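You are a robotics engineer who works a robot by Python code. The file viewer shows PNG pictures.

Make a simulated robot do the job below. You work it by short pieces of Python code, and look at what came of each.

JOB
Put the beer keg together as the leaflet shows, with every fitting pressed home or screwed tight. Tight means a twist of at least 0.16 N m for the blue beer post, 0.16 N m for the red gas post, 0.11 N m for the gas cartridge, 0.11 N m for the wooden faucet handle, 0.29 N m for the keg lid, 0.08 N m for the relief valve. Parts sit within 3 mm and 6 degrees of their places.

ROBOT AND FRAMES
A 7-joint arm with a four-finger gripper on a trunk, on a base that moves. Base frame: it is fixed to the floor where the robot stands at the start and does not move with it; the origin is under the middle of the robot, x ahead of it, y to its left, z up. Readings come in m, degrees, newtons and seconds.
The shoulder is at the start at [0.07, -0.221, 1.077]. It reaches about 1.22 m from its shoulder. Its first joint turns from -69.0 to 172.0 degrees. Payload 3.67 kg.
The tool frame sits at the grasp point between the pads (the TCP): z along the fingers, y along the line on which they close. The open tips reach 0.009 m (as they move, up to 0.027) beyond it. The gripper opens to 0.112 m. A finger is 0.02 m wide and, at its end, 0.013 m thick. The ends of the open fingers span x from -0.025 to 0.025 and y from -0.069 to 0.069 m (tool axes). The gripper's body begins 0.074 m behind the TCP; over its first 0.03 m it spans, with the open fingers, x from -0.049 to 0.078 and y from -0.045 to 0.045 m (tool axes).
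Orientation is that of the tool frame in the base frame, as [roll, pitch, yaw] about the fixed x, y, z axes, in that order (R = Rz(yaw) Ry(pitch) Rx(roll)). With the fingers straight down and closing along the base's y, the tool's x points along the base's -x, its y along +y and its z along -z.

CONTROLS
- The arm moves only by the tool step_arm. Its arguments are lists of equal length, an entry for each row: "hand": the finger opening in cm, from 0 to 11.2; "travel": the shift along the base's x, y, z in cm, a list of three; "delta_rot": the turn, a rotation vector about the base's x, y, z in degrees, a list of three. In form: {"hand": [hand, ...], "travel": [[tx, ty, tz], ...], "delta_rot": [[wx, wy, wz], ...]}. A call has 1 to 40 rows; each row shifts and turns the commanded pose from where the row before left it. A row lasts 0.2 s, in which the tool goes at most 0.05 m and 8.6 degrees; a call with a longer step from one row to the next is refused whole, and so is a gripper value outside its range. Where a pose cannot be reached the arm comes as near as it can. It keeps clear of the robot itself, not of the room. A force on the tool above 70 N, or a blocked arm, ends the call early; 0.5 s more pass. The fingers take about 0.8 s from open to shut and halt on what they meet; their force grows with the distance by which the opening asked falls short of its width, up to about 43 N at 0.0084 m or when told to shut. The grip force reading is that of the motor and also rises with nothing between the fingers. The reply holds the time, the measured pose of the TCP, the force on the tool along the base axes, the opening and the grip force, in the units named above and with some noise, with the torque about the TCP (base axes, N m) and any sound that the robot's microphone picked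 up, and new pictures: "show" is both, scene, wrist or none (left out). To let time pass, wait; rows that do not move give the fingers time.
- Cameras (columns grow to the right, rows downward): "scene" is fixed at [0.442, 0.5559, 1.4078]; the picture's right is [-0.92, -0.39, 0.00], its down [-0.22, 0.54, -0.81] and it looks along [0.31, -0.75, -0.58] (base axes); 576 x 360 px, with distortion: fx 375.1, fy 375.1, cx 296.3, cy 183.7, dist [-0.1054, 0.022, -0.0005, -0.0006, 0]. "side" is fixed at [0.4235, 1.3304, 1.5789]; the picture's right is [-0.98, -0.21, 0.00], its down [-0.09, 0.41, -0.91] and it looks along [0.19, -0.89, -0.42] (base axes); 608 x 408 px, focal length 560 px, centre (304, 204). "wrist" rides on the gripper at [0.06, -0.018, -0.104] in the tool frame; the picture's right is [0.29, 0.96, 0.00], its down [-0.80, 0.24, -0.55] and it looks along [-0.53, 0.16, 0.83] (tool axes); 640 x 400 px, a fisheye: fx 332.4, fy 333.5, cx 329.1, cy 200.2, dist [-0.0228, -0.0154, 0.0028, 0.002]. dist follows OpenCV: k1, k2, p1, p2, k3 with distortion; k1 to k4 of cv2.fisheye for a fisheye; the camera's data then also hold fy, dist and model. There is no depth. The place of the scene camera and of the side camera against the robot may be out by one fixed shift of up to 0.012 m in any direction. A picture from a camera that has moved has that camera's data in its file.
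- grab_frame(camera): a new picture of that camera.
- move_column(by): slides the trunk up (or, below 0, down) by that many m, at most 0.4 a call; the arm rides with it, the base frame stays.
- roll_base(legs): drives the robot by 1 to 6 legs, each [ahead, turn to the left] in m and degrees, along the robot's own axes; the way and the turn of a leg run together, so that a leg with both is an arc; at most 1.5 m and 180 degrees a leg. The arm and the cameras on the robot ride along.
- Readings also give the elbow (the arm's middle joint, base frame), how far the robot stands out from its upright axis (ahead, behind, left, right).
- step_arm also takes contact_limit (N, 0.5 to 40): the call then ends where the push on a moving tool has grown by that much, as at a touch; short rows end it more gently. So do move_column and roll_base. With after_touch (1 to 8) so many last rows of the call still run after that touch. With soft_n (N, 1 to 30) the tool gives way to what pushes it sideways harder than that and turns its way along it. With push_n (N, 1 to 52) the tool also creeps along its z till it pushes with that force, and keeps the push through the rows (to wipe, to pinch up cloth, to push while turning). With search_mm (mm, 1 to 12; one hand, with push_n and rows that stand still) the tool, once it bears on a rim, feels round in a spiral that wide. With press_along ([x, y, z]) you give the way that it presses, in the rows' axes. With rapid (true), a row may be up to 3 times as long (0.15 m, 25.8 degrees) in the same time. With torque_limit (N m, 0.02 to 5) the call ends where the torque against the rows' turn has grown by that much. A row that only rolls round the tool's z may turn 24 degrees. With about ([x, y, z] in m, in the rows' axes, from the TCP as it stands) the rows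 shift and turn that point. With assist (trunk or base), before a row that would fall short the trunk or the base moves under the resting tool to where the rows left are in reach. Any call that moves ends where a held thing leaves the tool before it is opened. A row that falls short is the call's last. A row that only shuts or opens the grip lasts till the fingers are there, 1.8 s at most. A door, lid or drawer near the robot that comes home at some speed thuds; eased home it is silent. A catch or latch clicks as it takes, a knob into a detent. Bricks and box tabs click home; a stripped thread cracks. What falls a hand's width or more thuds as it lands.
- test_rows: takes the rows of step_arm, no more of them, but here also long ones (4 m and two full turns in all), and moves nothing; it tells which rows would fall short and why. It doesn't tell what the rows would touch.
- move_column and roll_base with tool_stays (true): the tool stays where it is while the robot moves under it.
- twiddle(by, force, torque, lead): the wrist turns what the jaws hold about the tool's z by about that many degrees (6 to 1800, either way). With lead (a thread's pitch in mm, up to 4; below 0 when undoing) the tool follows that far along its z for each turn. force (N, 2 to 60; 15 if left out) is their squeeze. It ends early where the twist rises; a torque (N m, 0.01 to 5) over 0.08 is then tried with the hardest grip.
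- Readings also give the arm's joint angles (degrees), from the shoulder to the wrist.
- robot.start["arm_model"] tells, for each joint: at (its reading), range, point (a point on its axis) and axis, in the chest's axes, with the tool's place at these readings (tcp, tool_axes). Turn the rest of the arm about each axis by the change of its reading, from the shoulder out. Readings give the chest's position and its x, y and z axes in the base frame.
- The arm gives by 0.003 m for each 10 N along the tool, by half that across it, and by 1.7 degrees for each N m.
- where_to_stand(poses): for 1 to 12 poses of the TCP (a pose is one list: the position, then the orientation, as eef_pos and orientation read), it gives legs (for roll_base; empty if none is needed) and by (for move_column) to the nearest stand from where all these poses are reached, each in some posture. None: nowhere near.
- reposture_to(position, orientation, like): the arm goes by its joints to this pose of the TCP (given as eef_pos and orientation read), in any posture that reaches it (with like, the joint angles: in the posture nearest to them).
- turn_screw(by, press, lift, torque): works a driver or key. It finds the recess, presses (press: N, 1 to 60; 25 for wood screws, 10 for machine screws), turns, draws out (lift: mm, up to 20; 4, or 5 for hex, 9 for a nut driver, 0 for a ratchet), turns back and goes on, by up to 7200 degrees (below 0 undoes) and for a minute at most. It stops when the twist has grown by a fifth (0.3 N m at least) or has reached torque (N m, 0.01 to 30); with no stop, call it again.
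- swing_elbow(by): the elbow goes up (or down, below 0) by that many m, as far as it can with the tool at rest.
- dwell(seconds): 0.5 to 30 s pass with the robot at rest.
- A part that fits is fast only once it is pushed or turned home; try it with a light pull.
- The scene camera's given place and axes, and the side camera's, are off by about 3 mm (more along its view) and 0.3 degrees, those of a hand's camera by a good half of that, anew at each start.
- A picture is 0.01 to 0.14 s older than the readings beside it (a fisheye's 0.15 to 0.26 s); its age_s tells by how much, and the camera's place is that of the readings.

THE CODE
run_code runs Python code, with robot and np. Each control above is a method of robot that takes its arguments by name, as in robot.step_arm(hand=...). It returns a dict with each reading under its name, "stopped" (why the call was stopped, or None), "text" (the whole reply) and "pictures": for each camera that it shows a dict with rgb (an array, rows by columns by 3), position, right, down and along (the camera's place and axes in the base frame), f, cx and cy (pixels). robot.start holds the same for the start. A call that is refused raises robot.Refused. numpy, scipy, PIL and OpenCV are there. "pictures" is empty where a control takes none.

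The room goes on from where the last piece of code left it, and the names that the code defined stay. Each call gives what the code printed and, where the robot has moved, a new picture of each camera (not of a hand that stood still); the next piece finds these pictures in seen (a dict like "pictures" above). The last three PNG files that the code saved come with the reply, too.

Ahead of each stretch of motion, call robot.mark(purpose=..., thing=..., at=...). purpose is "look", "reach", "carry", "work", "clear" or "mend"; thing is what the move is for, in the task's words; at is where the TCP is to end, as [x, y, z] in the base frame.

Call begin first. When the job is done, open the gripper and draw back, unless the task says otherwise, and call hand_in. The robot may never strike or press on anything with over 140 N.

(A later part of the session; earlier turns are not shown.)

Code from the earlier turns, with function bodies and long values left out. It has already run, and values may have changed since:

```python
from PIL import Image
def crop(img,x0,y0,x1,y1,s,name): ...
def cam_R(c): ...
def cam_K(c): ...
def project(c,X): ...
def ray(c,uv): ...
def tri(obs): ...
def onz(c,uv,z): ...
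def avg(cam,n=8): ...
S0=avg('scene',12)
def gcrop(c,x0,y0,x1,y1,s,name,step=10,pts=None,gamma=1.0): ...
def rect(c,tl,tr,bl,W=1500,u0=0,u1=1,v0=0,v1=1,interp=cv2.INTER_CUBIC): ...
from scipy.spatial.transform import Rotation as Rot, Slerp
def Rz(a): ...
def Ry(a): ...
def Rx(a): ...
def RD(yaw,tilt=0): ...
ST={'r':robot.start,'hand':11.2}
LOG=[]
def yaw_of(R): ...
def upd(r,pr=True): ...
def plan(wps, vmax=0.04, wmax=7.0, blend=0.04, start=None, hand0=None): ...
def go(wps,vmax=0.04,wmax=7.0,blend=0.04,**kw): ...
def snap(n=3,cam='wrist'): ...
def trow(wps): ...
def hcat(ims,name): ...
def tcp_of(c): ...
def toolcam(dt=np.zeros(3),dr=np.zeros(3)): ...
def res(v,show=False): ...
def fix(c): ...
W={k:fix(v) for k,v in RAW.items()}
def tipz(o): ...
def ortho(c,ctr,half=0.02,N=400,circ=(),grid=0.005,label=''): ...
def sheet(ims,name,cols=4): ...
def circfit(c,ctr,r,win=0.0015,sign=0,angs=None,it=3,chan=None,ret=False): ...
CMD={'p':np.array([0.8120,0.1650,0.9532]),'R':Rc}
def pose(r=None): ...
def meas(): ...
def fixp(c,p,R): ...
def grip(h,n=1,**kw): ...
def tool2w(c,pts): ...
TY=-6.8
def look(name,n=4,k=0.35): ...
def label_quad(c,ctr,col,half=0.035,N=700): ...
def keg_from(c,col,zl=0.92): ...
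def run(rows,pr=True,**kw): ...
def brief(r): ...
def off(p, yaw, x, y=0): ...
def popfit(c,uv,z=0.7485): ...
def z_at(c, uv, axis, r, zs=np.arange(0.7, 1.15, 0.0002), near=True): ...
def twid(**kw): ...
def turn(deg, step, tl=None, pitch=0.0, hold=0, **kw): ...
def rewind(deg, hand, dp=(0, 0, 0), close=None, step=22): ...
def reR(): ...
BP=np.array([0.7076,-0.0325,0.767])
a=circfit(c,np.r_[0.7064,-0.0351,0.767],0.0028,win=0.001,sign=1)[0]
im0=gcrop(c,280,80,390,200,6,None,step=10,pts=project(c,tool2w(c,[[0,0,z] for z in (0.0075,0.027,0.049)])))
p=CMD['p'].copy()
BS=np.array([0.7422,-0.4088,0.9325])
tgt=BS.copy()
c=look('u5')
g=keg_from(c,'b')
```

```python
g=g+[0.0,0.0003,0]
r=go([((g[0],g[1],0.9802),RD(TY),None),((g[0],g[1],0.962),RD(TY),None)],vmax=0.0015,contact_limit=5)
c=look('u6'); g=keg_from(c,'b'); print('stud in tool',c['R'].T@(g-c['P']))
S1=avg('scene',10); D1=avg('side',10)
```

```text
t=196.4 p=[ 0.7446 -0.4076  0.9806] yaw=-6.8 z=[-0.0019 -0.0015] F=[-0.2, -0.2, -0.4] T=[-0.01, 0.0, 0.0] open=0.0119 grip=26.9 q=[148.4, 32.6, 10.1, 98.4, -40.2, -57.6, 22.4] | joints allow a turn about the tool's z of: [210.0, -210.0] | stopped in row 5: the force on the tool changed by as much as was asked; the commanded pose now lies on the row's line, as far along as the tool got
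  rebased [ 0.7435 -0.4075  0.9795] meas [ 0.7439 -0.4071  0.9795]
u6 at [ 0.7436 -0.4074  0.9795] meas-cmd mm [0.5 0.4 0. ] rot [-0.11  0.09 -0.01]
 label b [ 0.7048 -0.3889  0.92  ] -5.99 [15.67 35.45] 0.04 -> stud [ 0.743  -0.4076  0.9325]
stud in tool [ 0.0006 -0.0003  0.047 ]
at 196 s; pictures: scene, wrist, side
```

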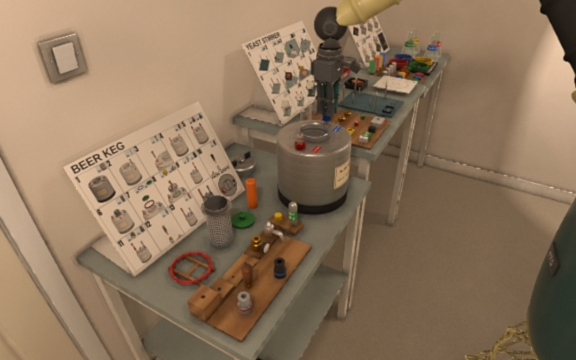

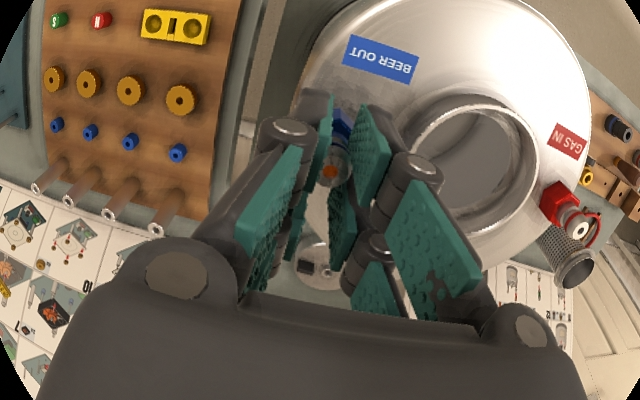

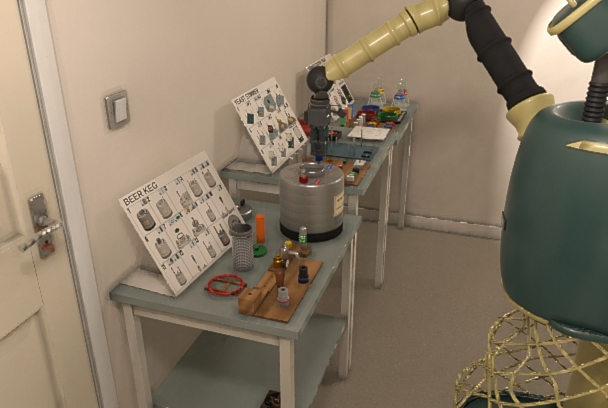

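```python
a=gcrop(W['u5'],305,90,370,195,8,None,step=10); b=gcrop(W['u6'],305,90,370,195,8,None,step=10)
robot.mark(purpose='mend',thing='blue beer post',at=[g[0],g[1],0.971])
r=grip(0.6,n=3,push_n=6,search_mm=3)
c=look('u7'); g=keg_from(c,'b'); print('stud in tool',c['R'].T@(g-c['P']))
hcat([a,b,gcrop(c,305,90,370,195,8,None,step=10)],'a.png')
```

```text
t=202.0 p=[ 0.7419 -0.4082  0.9705] yaw=-7.0 z=[-0.0022 -0.0033] F=[-4.6, -1.2, 0.9] T=[0.0, 0.01, -0.05] open=0.0119 grip=25.9 q=[147.8, 32.2, 9.5, 98.6, -39.9, -56.6, 22.1] | mean force: [-0.29, -0.36, 4.36] | joints allow a turn about the tool's z of: [210.0, -210.0] | the tool went since the first touch: [0.0001, -0.0001, 0.0] | stopped in row 3: it sank and bears again, or is held from two sides; the commanded pose is now the measured one
  rebased [ 0.7425 -0.4079  0.9704] meas [ 0.7425 -0.4079  0.9704]
u7 at [ 0.7425 -0.4079  0.9704] meas-cmd mm [0. 0. 0.] rot [-0.17  0.18 -0.11]
 label b [ 0.7039 -0.3899  0.92  ] -6.01 [15.71 35.58] 0.038 -> stud [ 0.7421 -0.4085  0.9325]
stud in tool [ 0.0003 -0.0007  0.0379]
at 202 s; pictures: scene, wrist, side, a.png
```

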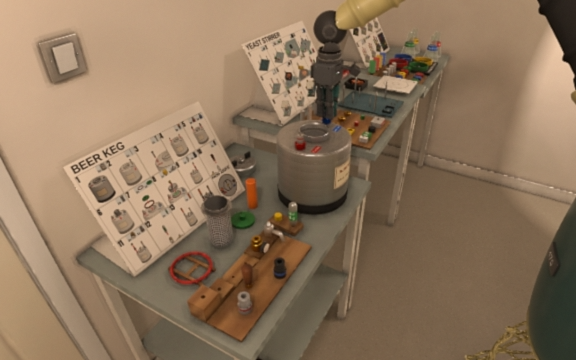

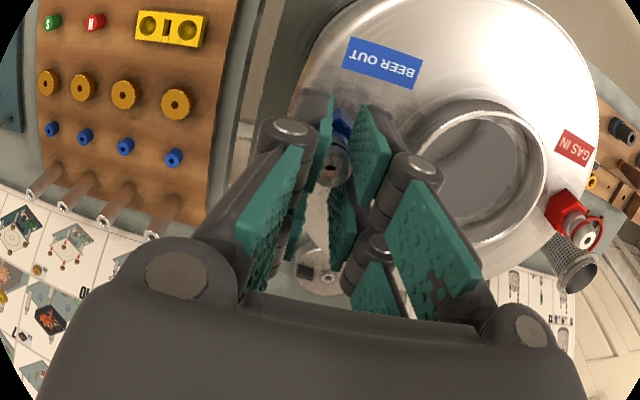

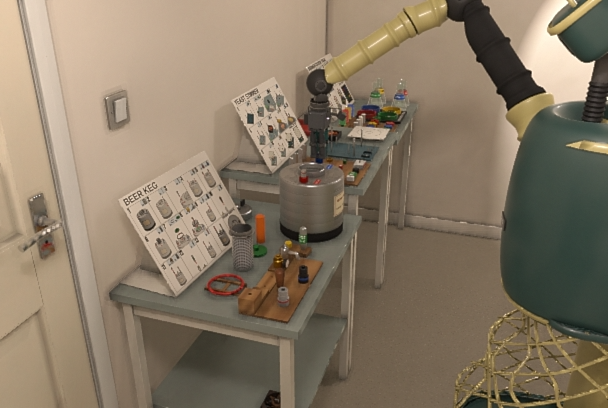

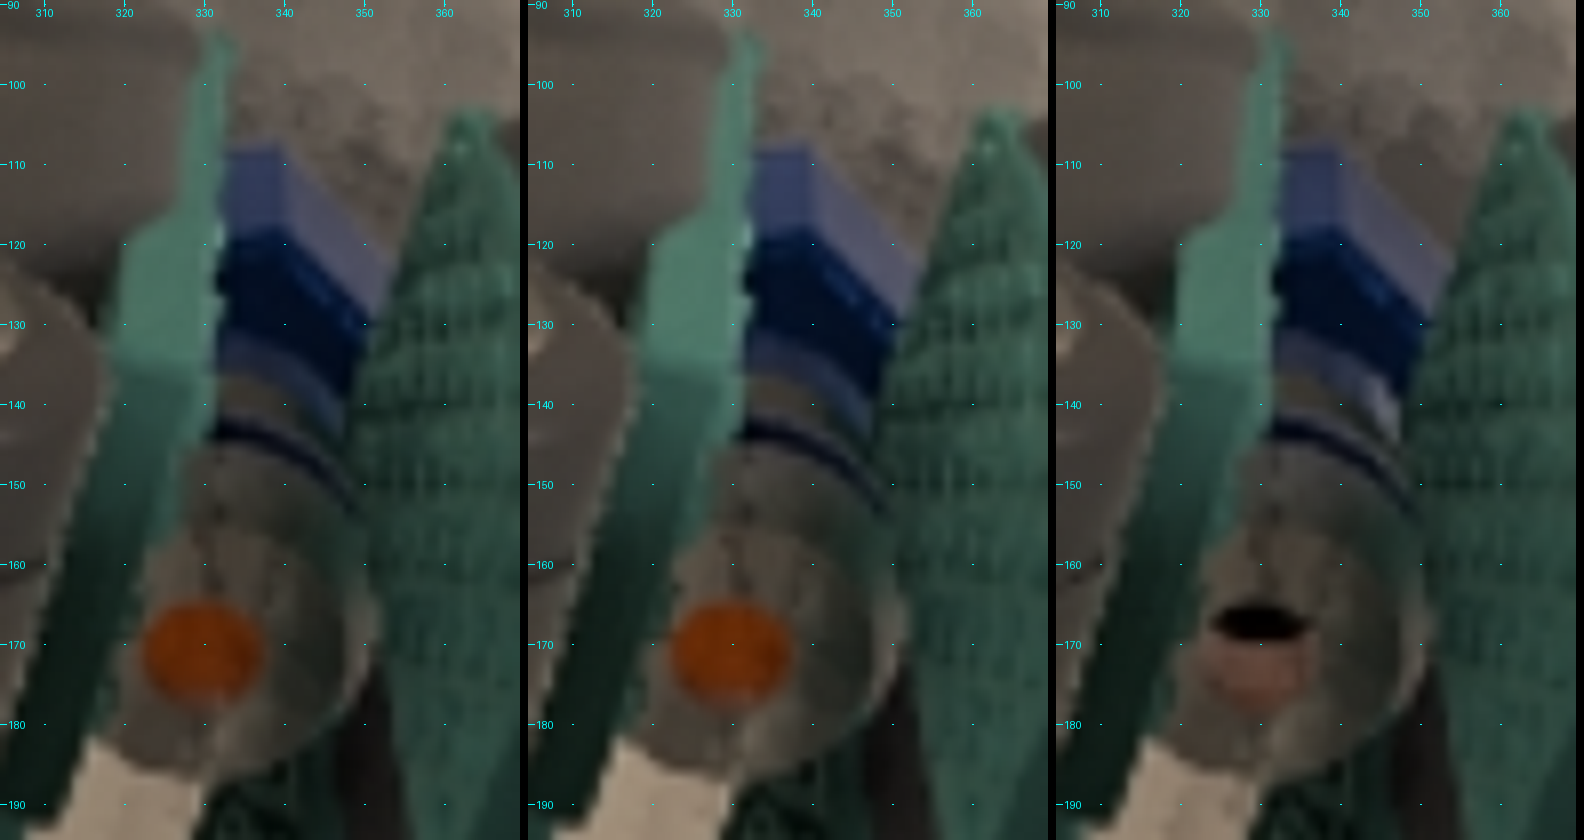

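```python
reR()
robot.mark(purpose='work',thing='blue beer post',at=(CMD['p']+[0,0,-0.004]).tolist())
def rewind(deg,hand,close,step=22):
    n=int(np.ceil(deg/step))+1; w=np.ones(n); w[0]=w[-1]=0.5; w=w/w.sum()
    rows={'hand':[hand]*(n+1)+[close],'travel':[[0,0,0]]*(n+2),'delta_rot':[[0,0,0]]+[[0,0,deg*k] for k in w]+[[0,0,0]]}
    return run(rows)
tot=0
r=turn(150,12,tl=0.12,pitch=1.5); tot+=150
for k in range(2):
    if r['stopped']: break
    r=rewind(300,2.2,0.65)
    r=turn(300,12,tl=0.12,pitch=1.5); tot+=300
print(tot)
```

```text
t=205.2 p=[ 0.7423 -0.4075  0.9707] yaw=-157.2 z=[0.0035 0.0052] F=[0.0, -3.0, 1.2] T=[-0.03, 0.02, 0.04] open=0.0119 grip=26.0 q=[145.7, 3.5, -17.8, 98.7, 10.1, -47.8, 133.7] | joints allow a turn about the tool's z of: [60.0, -360.0]
  turned 150.0 yaw now -156.9
t=210.1 p=[ 0.7433 -0.4083  0.9705] yaw=143.3 z=[-0.0056  0.0042] F=[-3.2, -1.9, 0.1] T=[0.0, 0.03, 0.0] open=0.0119 grip=27.1 q=[138.0, 50.3, 34.6, 98.4, -62.6, -73.1, -113.9] | joints allow a turn about the tool's z of: [360.0, -60.0]
t=215.6 p=[ 0.7436 -0.4084  0.9688] yaw=-156.9 z=[0.0012 0.0062] F=[-0.6, -1.3, 0.5] T=[-0.03, -0.02, 0.03] open=0.0119 grip=25.3 q=[145.8, 4.1, -17.2, 98.6, 8.9, -47.8, 134.3] | joints allow a turn about the tool's z of: [60.0, -360.0]
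  turned -60.0 yaw now -156.9
t=220.5 p=[ 0.7452 -0.4077  0.9702] yaw=143.2 z=[0. 0.] F=[0.6, -0.9, -0.3] T=[-0.02, -0.02, -0.01] open=0.0129 grip=24.7 q=[138.0, 50.4, 34.7, 98.6, -63.0, -73.0, -113.4] | joints allow a turn about the tool's z of: [360.0, -60.0]
t=225.9 p=[ 0.7439 -0.4091  0.9692] yaw=-157.2 z=[0.0035 0.0052] F=[-1.4, -3.2, -2.2] T=[-0.05, -0.02, 0.0] open=0.0129 grip=24.7 q=[146.0, 4.7, -16.7, 98.7, 7.9, -47.6, 135.4] | joints allow a turn about the tool's z of: [60.0, -360.0]
  turned -60.0 yaw now -156.9
750
at 226 s; pictures: scene, wrist, side
```

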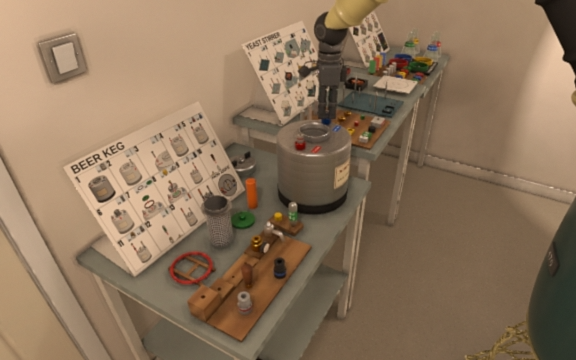

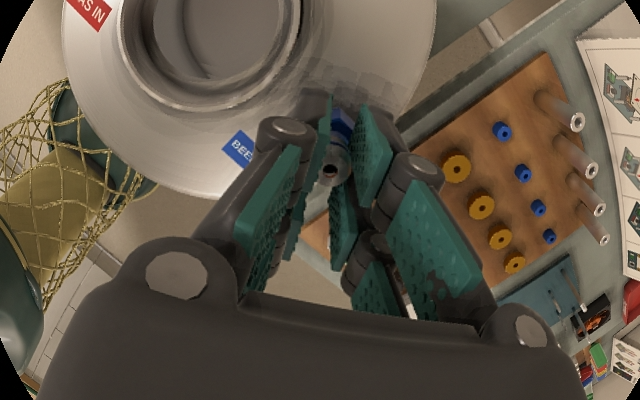

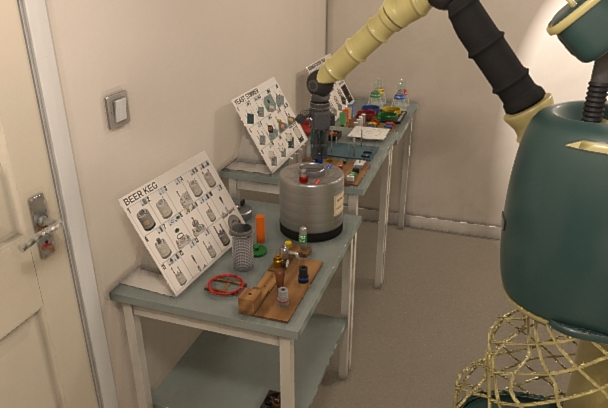

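```python
def tighten(target,stepdeg=2,maxn=20,hand=None):
    if hand is not None and abs(hand-ST['hand'])>0.01: grip(hand,pr=False)
    hist=[]
    for i in range(maxn):
        y0=yaw_of(CMD['R']); n=2; h=ST['hand']
        r=run({'hand':[h]*n,'travel':[[0,0,0]]*n,'delta_rot':[[0,0,-stepdeg/n]]*n},pr=False)
        hist.append(r['torque'][2]); extra=[l for l in r['text'].split('\n') if 'sound' in l or 'stopped' in l]
        if extra: print(extra)
        if r['stopped'] or extra: break
        if hist[-1]>target+0.05 or (len(hist)>1 and np.mean(hist[-2:])>=target-0.004): break
    print('twist',hist); brief(r); return r
r=rewind(300,2.2,0.55)
r=turn(190,12,tl=0.12,pitch=1.5)
if not r['stopped']: r=turn(150,5,tl=0.1,pitch=1.5)
if r['stopped'] and 'torque grew' in r['stopped']: r=tighten(0.235,hand=0.25)
```

```text
t=230.5 p=[ 0.7444 -0.4085  0.9717] yaw=143.0 z=[0. 0.] F=[0.2, -1.2, -0.6] T=[-0.01, 0.01, -0.01] open=0.0119 grip=26.7 q=[138.0, 50.5, 34.9, 98.6, -63.1, -73.1, -113.2] | joints allow a turn about the tool's z of: [360.0, -60.0]
t=234.1 p=[ 0.7449 -0.4071  0.9697] yaw=-47.2 z=[-0.0012  0.0013] F=[0.9, -2.3, 0.5] T=[-0.02, -0.18, 0.04] open=0.0119 grip=25.0 q=[148.5, 26.5, 3.7, 98.5, -31.3, -52.8, 56.1] | joints allow a turn about the tool's z of: [170.0, -250.0]
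  turned -170.0 yaw now -46.9
t=239.7 p=[ 0.7448 -0.4071  0.9692] yaw=-170.9 z=[ 0.002  -0.0014] F=[-0.6, -2.4, -0.1] T=[-0.03, -0.01, -0.13] open=0.0119 grip=25.4 q=[145.3, 2.5, -18.6, 98.7, 11.4, -47.9, 146.3] | joints allow a turn about the tool's z of: [50.0, -360.0] | stopped in row 26: the torque grew by the amount asked; the commanded pose is now the measured one
  rebased [ 0.7449 -0.4073  0.9689] meas [ 0.7449 -0.4073  0.9689]
  turned 124.0 yaw now -170.9
twist [0.16, 0.21, 0.23, 0.22, 0.25]
t=243.2 p=[ 0.7448 -0.4071  0.9692] yaw=-179.7 z=[ 0.0018 -0.0017] F=[0.0, -3.6, 1.2] T=[-0.04, -0.03, 0.25] open=0.0117 grip=42.8 q=[144.7, 0.6, -20.4, 98.7, 14.9, -48.4, 152.5] | joints allow a turn about the tool's z of: [40.0, -360.0]
at 243 s; pictures: scene, wrist, side
```

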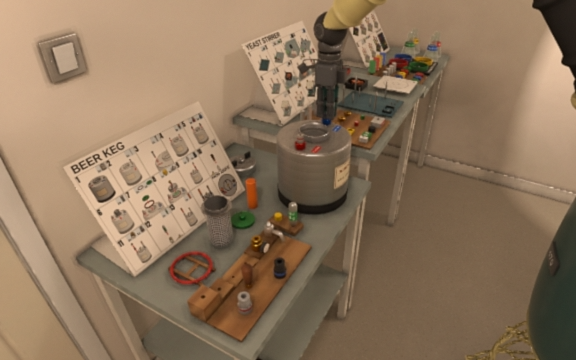

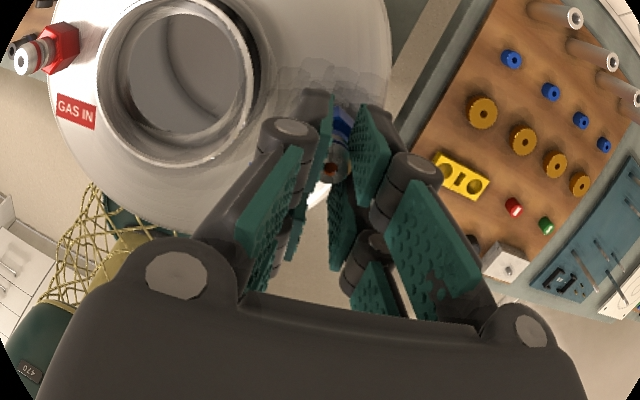

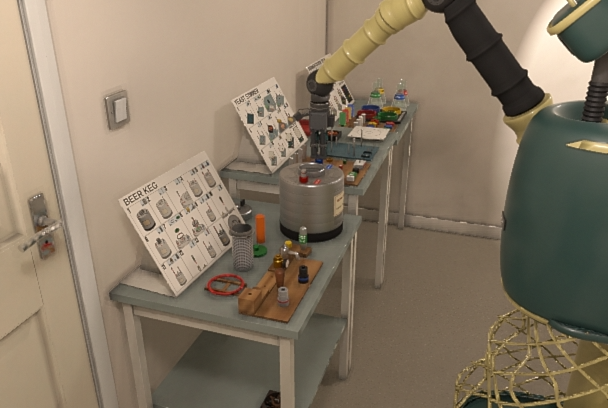

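```python
c=look('u8')
NC=np.array([0.7515,-0.327,0.937])
gcrop(W['s3'],70,0,270,205,5,'a.png',step=10)
for k in ('s3','q5','r5','s2','r3'):
    c=W[k]; g=keg_from(c,'r'); ctr=g+Rz(-6.2)@np.array([0,-0.082,0])
    for z in (0.934,0.937,0.94):
        f=circfit(c,np.r_[ctr[:2],z],0.0415,win=0.003,sign=1,angs=np.arange(180,360,4)); print(k,z,(f[0]-ctr)[:2]*1000,round(f[1]*1000,2),round(f[2],2))
RG=np.array([0.9105,0.084,0.73])
for k in ('b1','t3','s3','q5','r5'):
    for z in (0.727,0.731):
        f=circfit(W[k],np.r_[RG[:2],z],0.044,win=0.004,sign=-1,chan=[1,-1,0]); f2=circfit(W[k],f[0],0.038,win=0.004,sign=1,chan=[1,-1,0]); print('ring',k,z,f[0],round(f[1]*1000,1),round(f2[1]*1000,1),round(f[2],2),round(f2[2],2))
hcat([ortho(W['b1'],RG,0.06,500,grid=0.01),ortho(W['t3'],RG,0.06,500,grid=0.01),ortho(W['keg1'],NC,0.06,500,grid=0.01)],'b.png')
```

```text
u8 at [ 0.743  -0.4075  0.9687] meas-cmd mm [ 1.5  1.1 -0.5] rot [-0.06 -0.15  1.16]
 label r [ 0.7187 -0.254   0.92  ] -6.25 [15.85 35.79] 0.033 -> stud [ 0.76   -0.2438  0.9325]
s3 0.934 [-0.1073 -0.5412] 41.07 0.47
s3 0.937 [-0.0008 -0.5973] 40.5 1.79
s3 0.94 [0.9549 2.8983] 42.25 1.44
 label r [ 0.7192 -0.2554  0.92  ] -6.2 [15.79 35.66] 0.039 -> stud [ 0.7605 -0.2452  0.9325]
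q5 0.934 [ 0.1343 -0.665 ] 40.22 0.15
q5 0.937 [-1.42    1.5141] 40.19 0.28
q5 0.94 [ 2.5123 -1.8776] 40.14 1.15
 label r [ 0.719  -0.2551  0.92  ] -6.18 [15.82 35.71] 0.034 -> stud [ 0.7603 -0.2449  0.9325]
r5 0.934 [ 0.091  -0.3993] 40.61 0.71
r5 0.937 [ 0.0947 -0.4409] 40.31 0.12
r5 0.94 [2.5786 0.9556] 42.73 0.6
 label r [ 0.7189 -0.2543  0.92  ] -6.32 [15.95 35.89] 0.039 -> stud [ 0.7602 -0.2441  0.9325]
s2 0.934 [-0.5863 -0.4846] 41.34 0.48
s2 0.937 [-0.7027  0.1924] 40.01 0.43
s2 0.94 [-0.5654 -0.403 ] 39.66 1.68
 label r [ 0.719  -0.2556  0.92  ] -6.24 [15.95 35.97] 0.034 -> stud [ 0.7603 -0.2455  0.9325]
r3 0.934 [ 0.0491 -1.3208] 40.87 0.45
r3 0.937 [ 0.2502 -1.2801] 40.76 0.17
r3 0.94 [-0.5588 -0.1695] 40.08 0.18
ring b1 0.727 [0.915  0.0845 0.727 ] 51.5 43.8 0.19 0.25
ring b1 0.731 [0.9124 0.0826 0.731 ] 51.1 43.3 0.28 0.27
ring t3 0.727 [0.9068 0.0862 0.727 ] 44.0 43.4 1.49 0.17
ring t3 0.731 [0.9085 0.086  0.731 ] 42.5 43.1 1.87 0.2
ring s3 0.727 [0.9133 0.0866 0.727 ] 51.7 42.2 0.33 0.31
ring s3 0.731 [0.9131 0.0825 0.731 ] 53.0 42.0 0.26 0.3
ring q5 0.727 [0.9128 0.0855 0.727 ] 51.1 42.3 0.29 0.23
ring q5 0.731 [0.9125 0.0813 0.731 ] 52.3 42.1 0.18 0.27
ring r5 0.727 [0.9134 0.0862 0.727 ] 51.4 42.4 0.21 0.3
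ring r5 0.731 [0.9131 0.0817 0.731 ] 52.5 42.0 0.21 0.34
at 243 s; pictures: a.png, b.png
```

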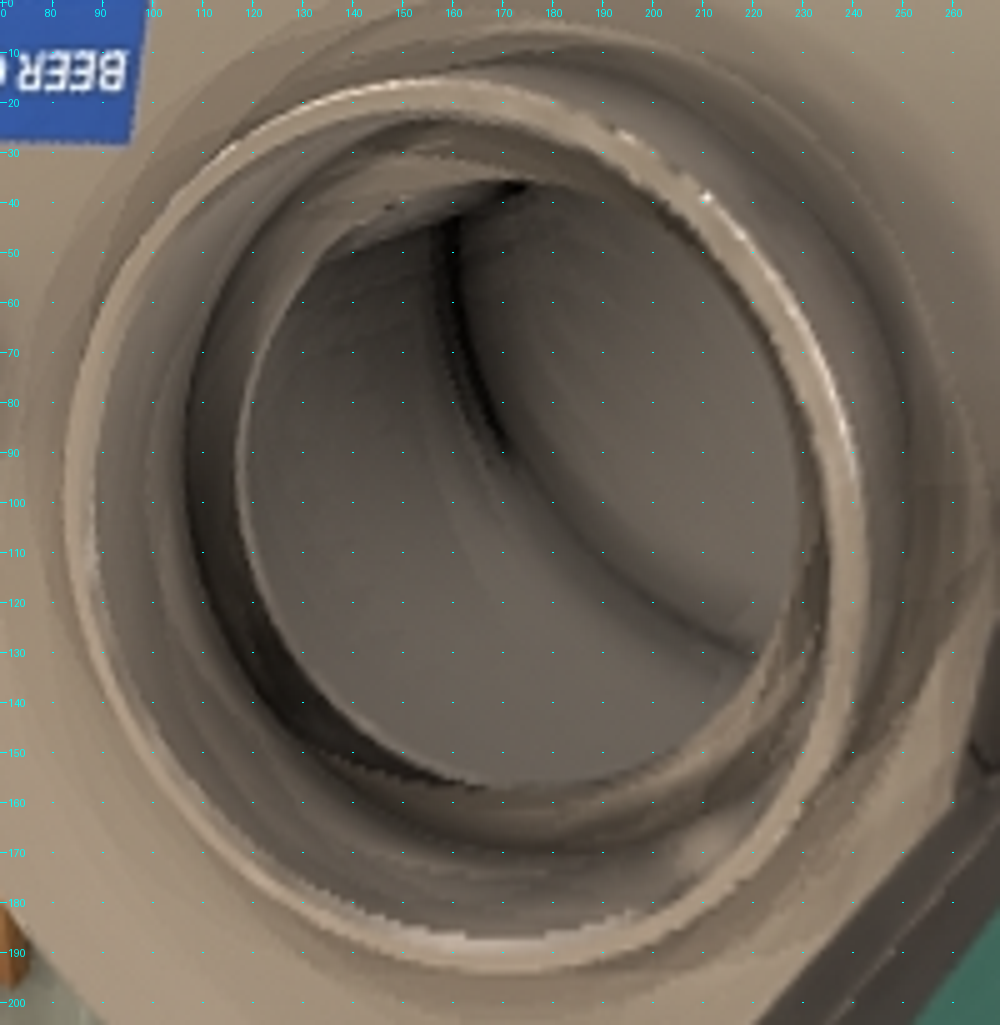

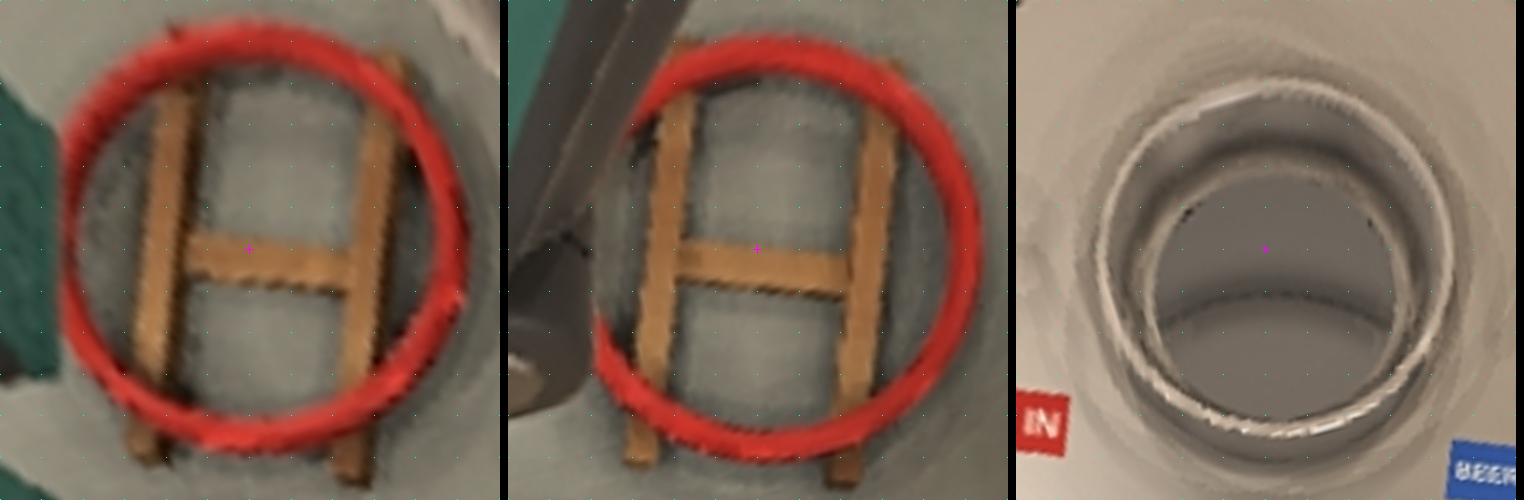

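```python
robot.mark(purpose='clear',thing='blue beer post',at=(CMD['p']+[0,0,0.04]).tolist())
r=grip(2.3); reR()
r=go([(CMD['p']+[0,0,0.038],RD(-160),2.8)],vmax=0.02)
c=look('u9'); im0=gcrop(c,280,80,380,180,6,None,step=10)
HF=np.array([0.897,-0.033,0.849])
tgt=HF+[0,0,0.04]
robot.mark(purpose='reach',thing='hop filter',at=tgt.tolist())
r=go([((0.80,-0.27,1.02),RD(-100),6.0),((0.885,-0.06,0.96),RD(-25),8.2),(tgt,RD(TY),8.2)],vmax=0.04,wmax=8.3,blend=0.06)
c=look('h1')
for z in (0.846,0.849,0.852):
    print(z,circfit(c,np.r_[HF[:2],z],0.029,win=0.004,sign=1))
hcat([im0,gcrop(c,220,40,440,250,4,None,step=20,pts=project(c,[HF+[0.029*np.cos(t),0.029*np.sin(t),0] for t in np.arange(0,6.28,0.3)]))],'a.png')
```

```text
t=244.6 p=[ 0.7437 -0.4093  0.9694] yaw=179.7 z=[ 0.0017 -0.    ] F=[-0.3, 0.2, 0.3] T=[-0.01, -0.02, -0.02] open=0.0228 grip=0.1 q=[144.6, 0.6, -20.5, 98.6, 15.1, -48.4, 152.8] | mean force: [-0.09, -0.6, -0.38] | joints allow a turn about the tool's z of: [40.0, -360.0]
t=246.6 p=[ 0.7443 -0.409   1.0075] yaw=-160.4 z=[0.0033 0.0012] F=[0.1, -0.5, 0.1] T=[-0.02, 0.02, -0.01] open=0.029 grip=4.5 q=[148.3, 3.8, -17.4, 97.5, 7.7, -51.1, 138.7] | joints allow a turn about the tool's z of: [60.0, -360.0]
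u9 at [ 0.7434 -0.4077  1.007 ] meas-cmd mm [ 1.  -0.6  0.8] rot [ 0.11 -0.19 -0.37]
t=251.1 p=[ 0.8995 -0.0341  0.8889] yaw=-7.0 z=[-0.0039 -0.003 ] F=[0.7, 0.8, -0.2] T=[-0.03, 0.01, 0.01] open=0.0819 grip=0.1 q=[123.1, 3.2, 28.1, 72.3, -29.7, -58.5, 37.5] | joints allow a turn about the tool's z of: [160.0, -220.0]
h1 at [ 0.8977 -0.0333  0.8889] meas-cmd mm [ 2.  -1.  -0.2] rot [-0.15  0.29 -0.27]
0.846 (array([ 0.9002, -0.0339,  0.846 ]), np.float64(0.027713777471941183), 1.7631085034015404, 44)
0.849 (array([ 0.8986, -0.0304,  0.849 ]), np.float64(0.027931406625784635), 1.5692768005352713, 49)
0.852 (array([ 0.8969, -0.0324,  0.852 ]), np.float64(0.02813888388368315), 1.7470934970863148, 46)
at 251 s; pictures: scene, wrist, side, a.png
```

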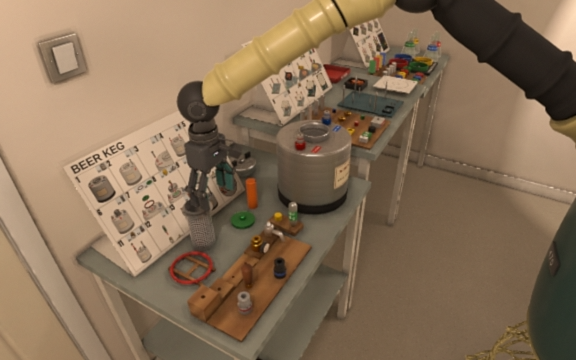

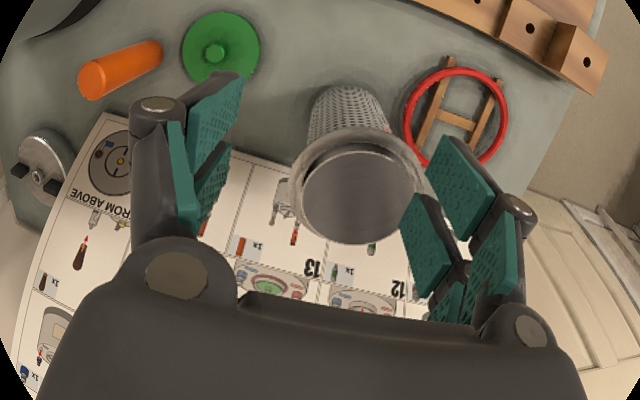

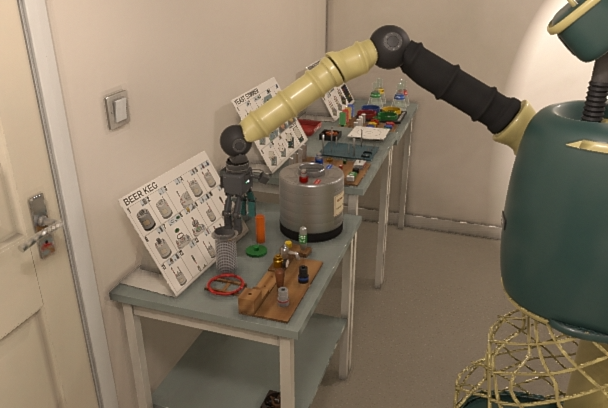

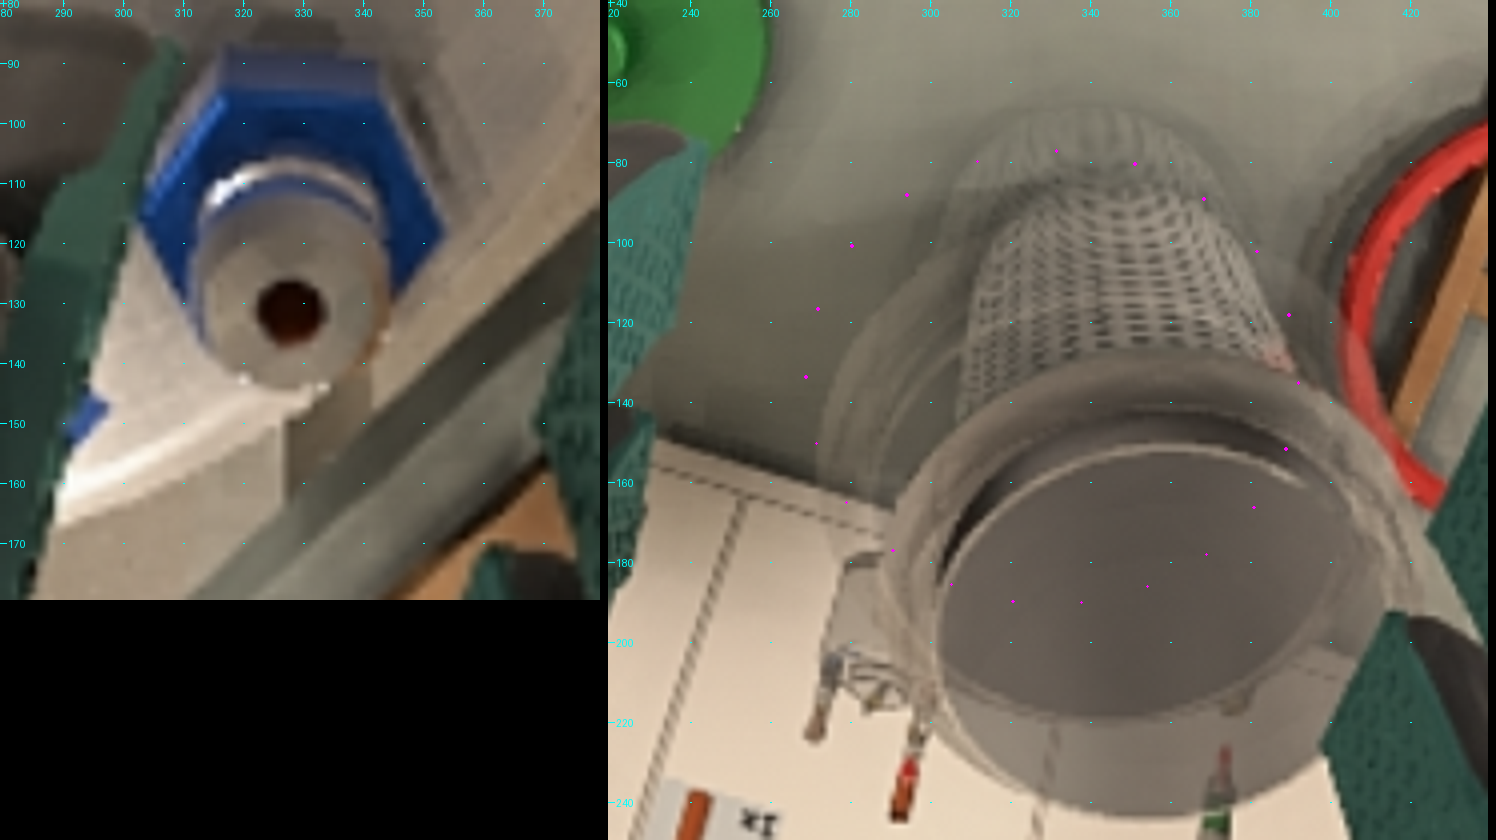

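```python
fr=[robot.grab_frame(camera='wrist')['pictures']['wrist'] for i in range(3)]
print([float(np.abs(fr[0]['rgb'].astype(int)-f['rgb']).mean()) for f in fr])
c=look('h2')
S3=avg('scene',8); D3=avg('side',8)
gcrop(c,220,40,500,270,4,'a.png',step=20)
hcat([gcrop(S3,165,160,265,270,7,None),gcrop(D3,195,190,285,300,7,None)],'b.png')
print(LOG[-1]['text'])
```

```text
[0.0, 11.8700546875, 2.684063802083333]
h2 at [ 0.8982 -0.0336  0.8889] meas-cmd mm [ 1.3 -0.6 -0.1] rot [-0.15  0.29 -0.27]
time: 251.1
eef_pos: [0.8995, -0.0341, 0.8889]
orientation: [-179.8, -0.2, 173.0]
wrist_force: [0.7, 0.8, -0.2]
torque: [-0.03, 0.01, 0.01]
opening: 0.0819
grip_force: 0.1
joint angles: [123.1, 3.2, 28.1, 72.3, -29.7, -58.5, 37.5]
elbow: [0.5241, -0.2318, 1.3339]
joints allow a turn about the tool's z of: [160.0, -220.0]
trunk travel left (down, up): [-0.527, 0.313]
robot x, y, heading: [0.0045, -0.0015, -0.0]
stands out: [0.967, 0.28, 0.3, 0.318]
chest position: [0.0002, -0.0014, 1.0787]
chest axes: [[1.0, 0.0, -0.0002], [0.0, 1.0, 0.0], [0.0002, 0.0, 1.0]]
at 251 s; pictures: a.png, b.png
```

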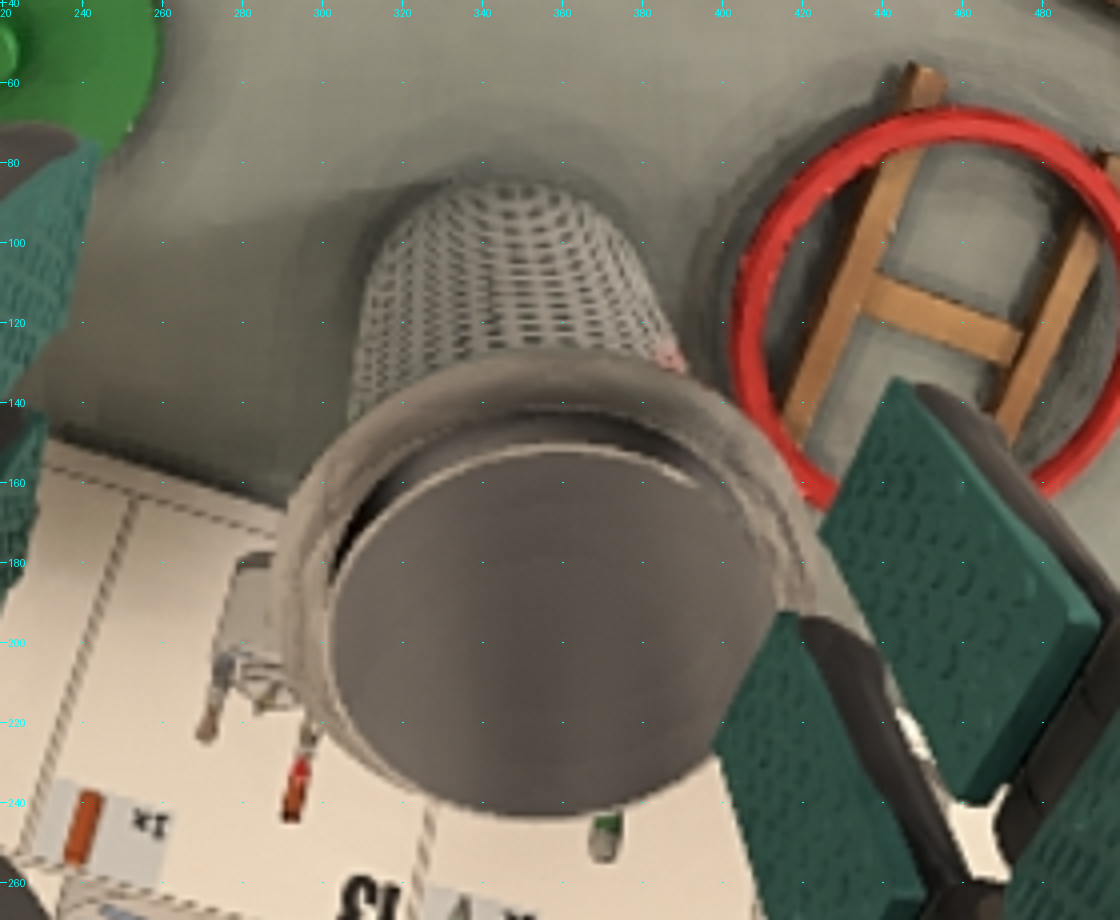

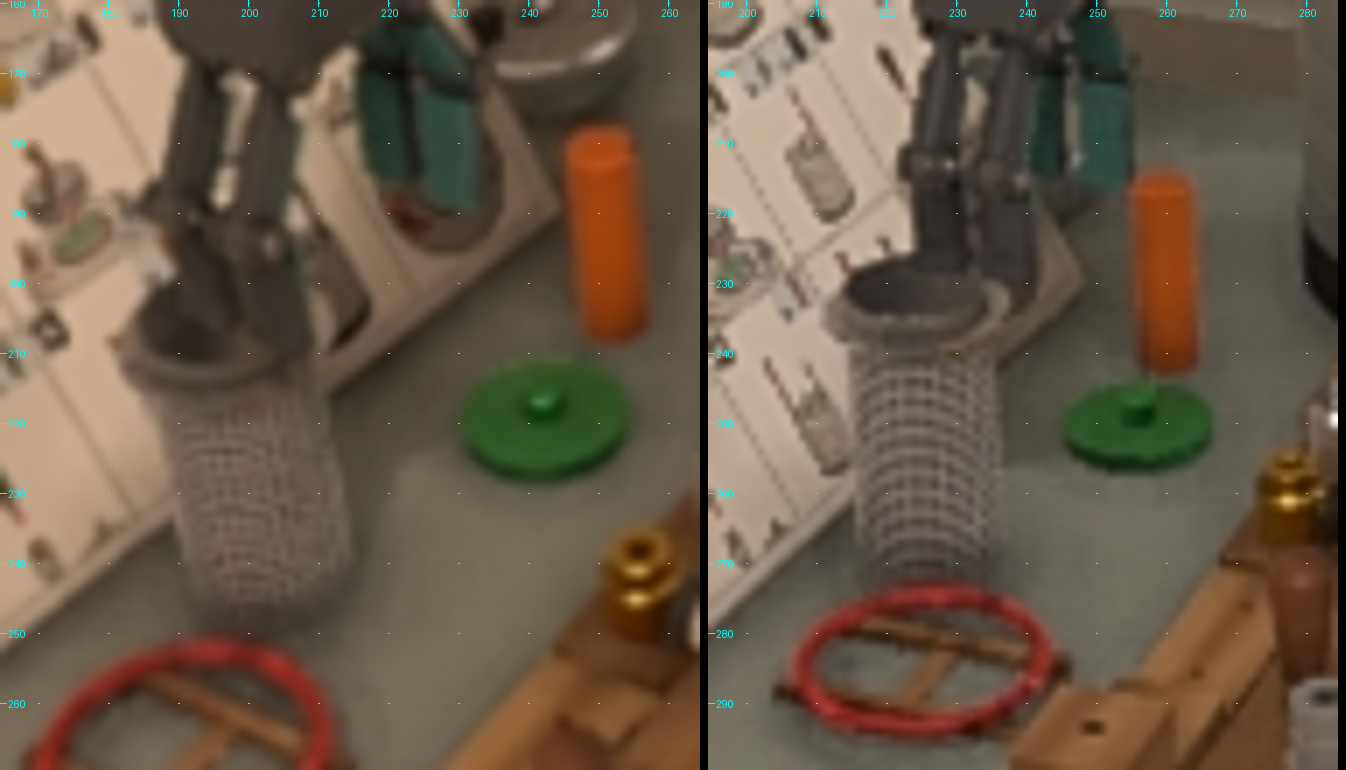

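```python
c=W['h2']
for z in (0.845,0.849,0.853):
    p0=onz(c,(358.5,197.5),z); print(z,p0,circfit(c,p0,0.029,win=0.002,sign=1,angs=np.r_[-60:20:3,130:300:3]))
print('green',circfit(c,onz(c,(220,50),0.727),0.031,win=0.004,sign=-1,chan=[-1,1,0],angs=np.arange(100,330,4)),circfit(c,onz(c,(214.5,53),0.737),0.006,win=0.002,sign=-1,chan=[0,1,0]))
for z in (0.729,0.733):
    f=circfit(c,np.r_[RG[:2],z],0.05,win=0.003,sign=-1,chan=[1,-1,0],angs=np.arange(90,330,4)); f2=circfit(c,f[0],0.0435,win=0.003,sign=1,chan=[1,-1,0],angs=np.arange(90,330,4)); print('ring',f,f2)
d=np.abs(S3['rgb'].astype(int)-S0['rgb']).max(2).clip(0,85)*3
Image.fromarray(d.astype(np.uint8)[90:350,130:390]).resize((1040,1040)).save('a.png')
```

```text
0.845 [ 0.9302 -0.0124  0.845 ] (array([ 0.9334, -0.0122,  0.845 ]), np.float64(0.029673576681997767), 0.1185355979372825, 79)
0.849 [ 0.9277 -0.0133  0.849 ] (array([ 0.9254, -0.0147,  0.849 ]), np.float64(0.02868498527061912), 0.16283688632856216, 63)
0.853 [ 0.9252 -0.0141  0.853 ] (array([ 0.9254, -0.0133,  0.853 ]), np.float64(0.030508346489498562), 0.5047261544873176, 80)
green (array([ 0.8845, -0.1267,  0.727 ]), np.float64(0.034080153137692276), 0.17255814914853007, 58) (array([ 0.8841, -0.1274,  0.737 ]), np.float64(0.007768885844345553), 0.2449977843296861, 72)
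ring (array([0.911 , 0.0837, 0.729 ]), np.float64(0.05167389090324672), 0.15046558294654414, 60) (array([0.9107, 0.0835, 0.729 ]), np.float64(0.044021454678483306), 0.19148629157456423, 60)
ring (array([0.9099, 0.0818, 0.733 ]), np.float64(0.050917547363783344), 0.14719250181409807, 60) (array([0.9096, 0.0816, 0.733 ]), np.float64(0.043368205258866324), 0.1701240740265772, 60)
at 251 s; pictures: a.png
```

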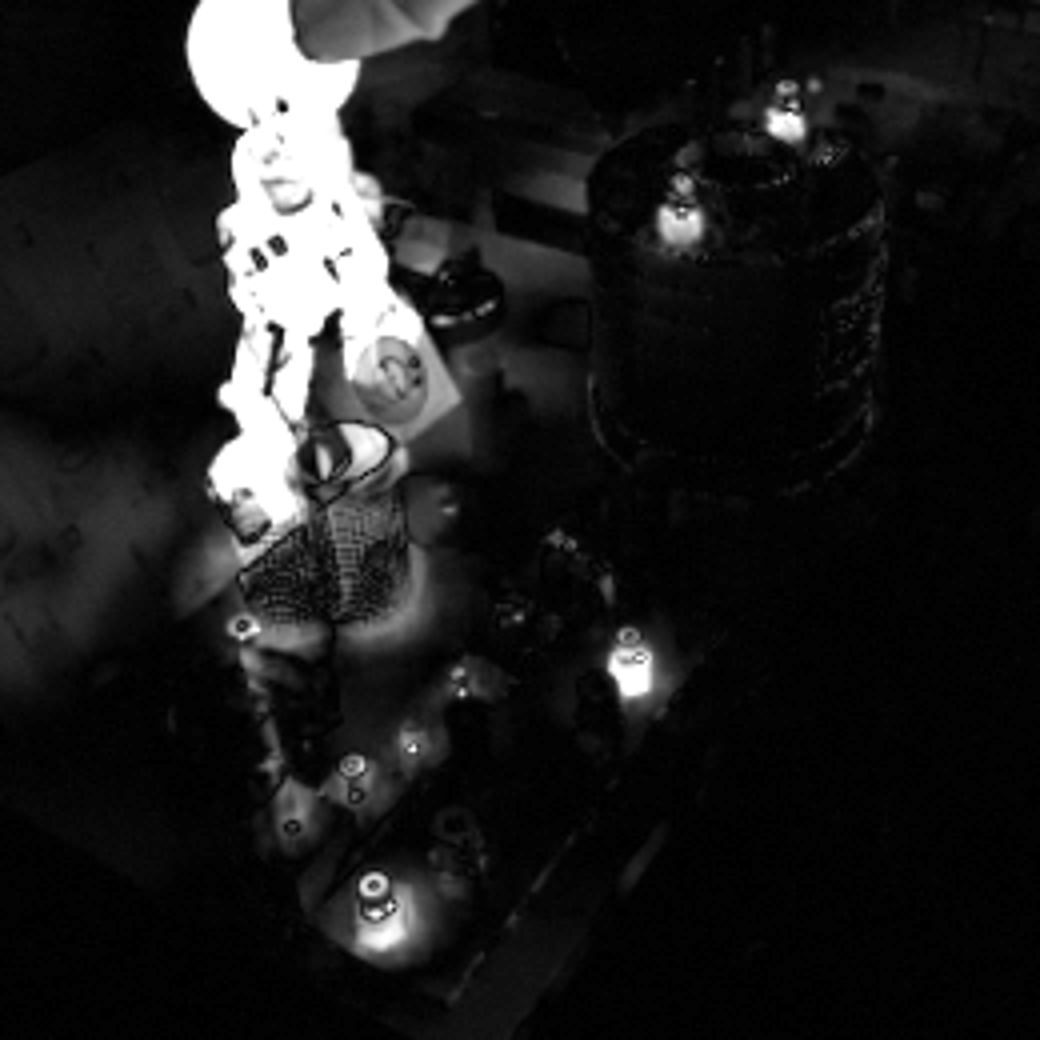

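```python
HF=np.array([0.9308,-0.0127,0.849])
CMD['R']=Rot.from_rotvec([-0.12,0.22,-0.2],degrees=True).as_matrix()@CMD['R']
robot.mark(purpose='reach',thing='hop filter',at=(HF+[0,0,0.03]).tolist())
r=go([(HF+[0,0,0.034],RD(TY),8.2)],vmax=0.015)
c=look('h3')
for z in (0.846,0.849,0.852):
    print(z,circfit(c,np.r_[HF[:2],z],0.029,win=0.003,sign=1))
gcrop(c,220,40,440,250,4,'a.png',step=20,pts=project(c,[HF+[0.029*np.cos(t),0.029*np.sin(t),0] for t in np.arange(0,6.28,0.3)]))
```

```text
t=252.5 p=[ 0.9305 -0.0113  0.8863] yaw=-6.6 z=[ 0.0035 -0.0004] F=[0.4, 0.5, 0.9] T=[-0.01, -0.02, -0.03] open=0.0819 grip=0.1 q=[119.2, 1.0, 29.5, 64.4, -29.9, -61.7, 36.4] | joints allow a turn about the tool's z of: [160.0, -220.0]
h3 at [ 0.9307 -0.0123  0.8835] meas-cmd mm [-0.4  1.   1.5] rot [-0.03 -0.11  0.17]
0.846 (array([ 0.9329, -0.0124,  0.846 ]), np.float64(0.02766645040634442), 1.2095428654373563, 52)
0.849 (array([ 0.9325, -0.0115,  0.849 ]), np.float64(0.02853583092298559), 0.9575679977085905, 54)
0.852 (array([ 0.9309, -0.0134,  0.852 ]), np.float64(0.02848968148246492), 1.5171444560134333, 44)
at 253 s; pictures: scene, wrist, side, a.png
```

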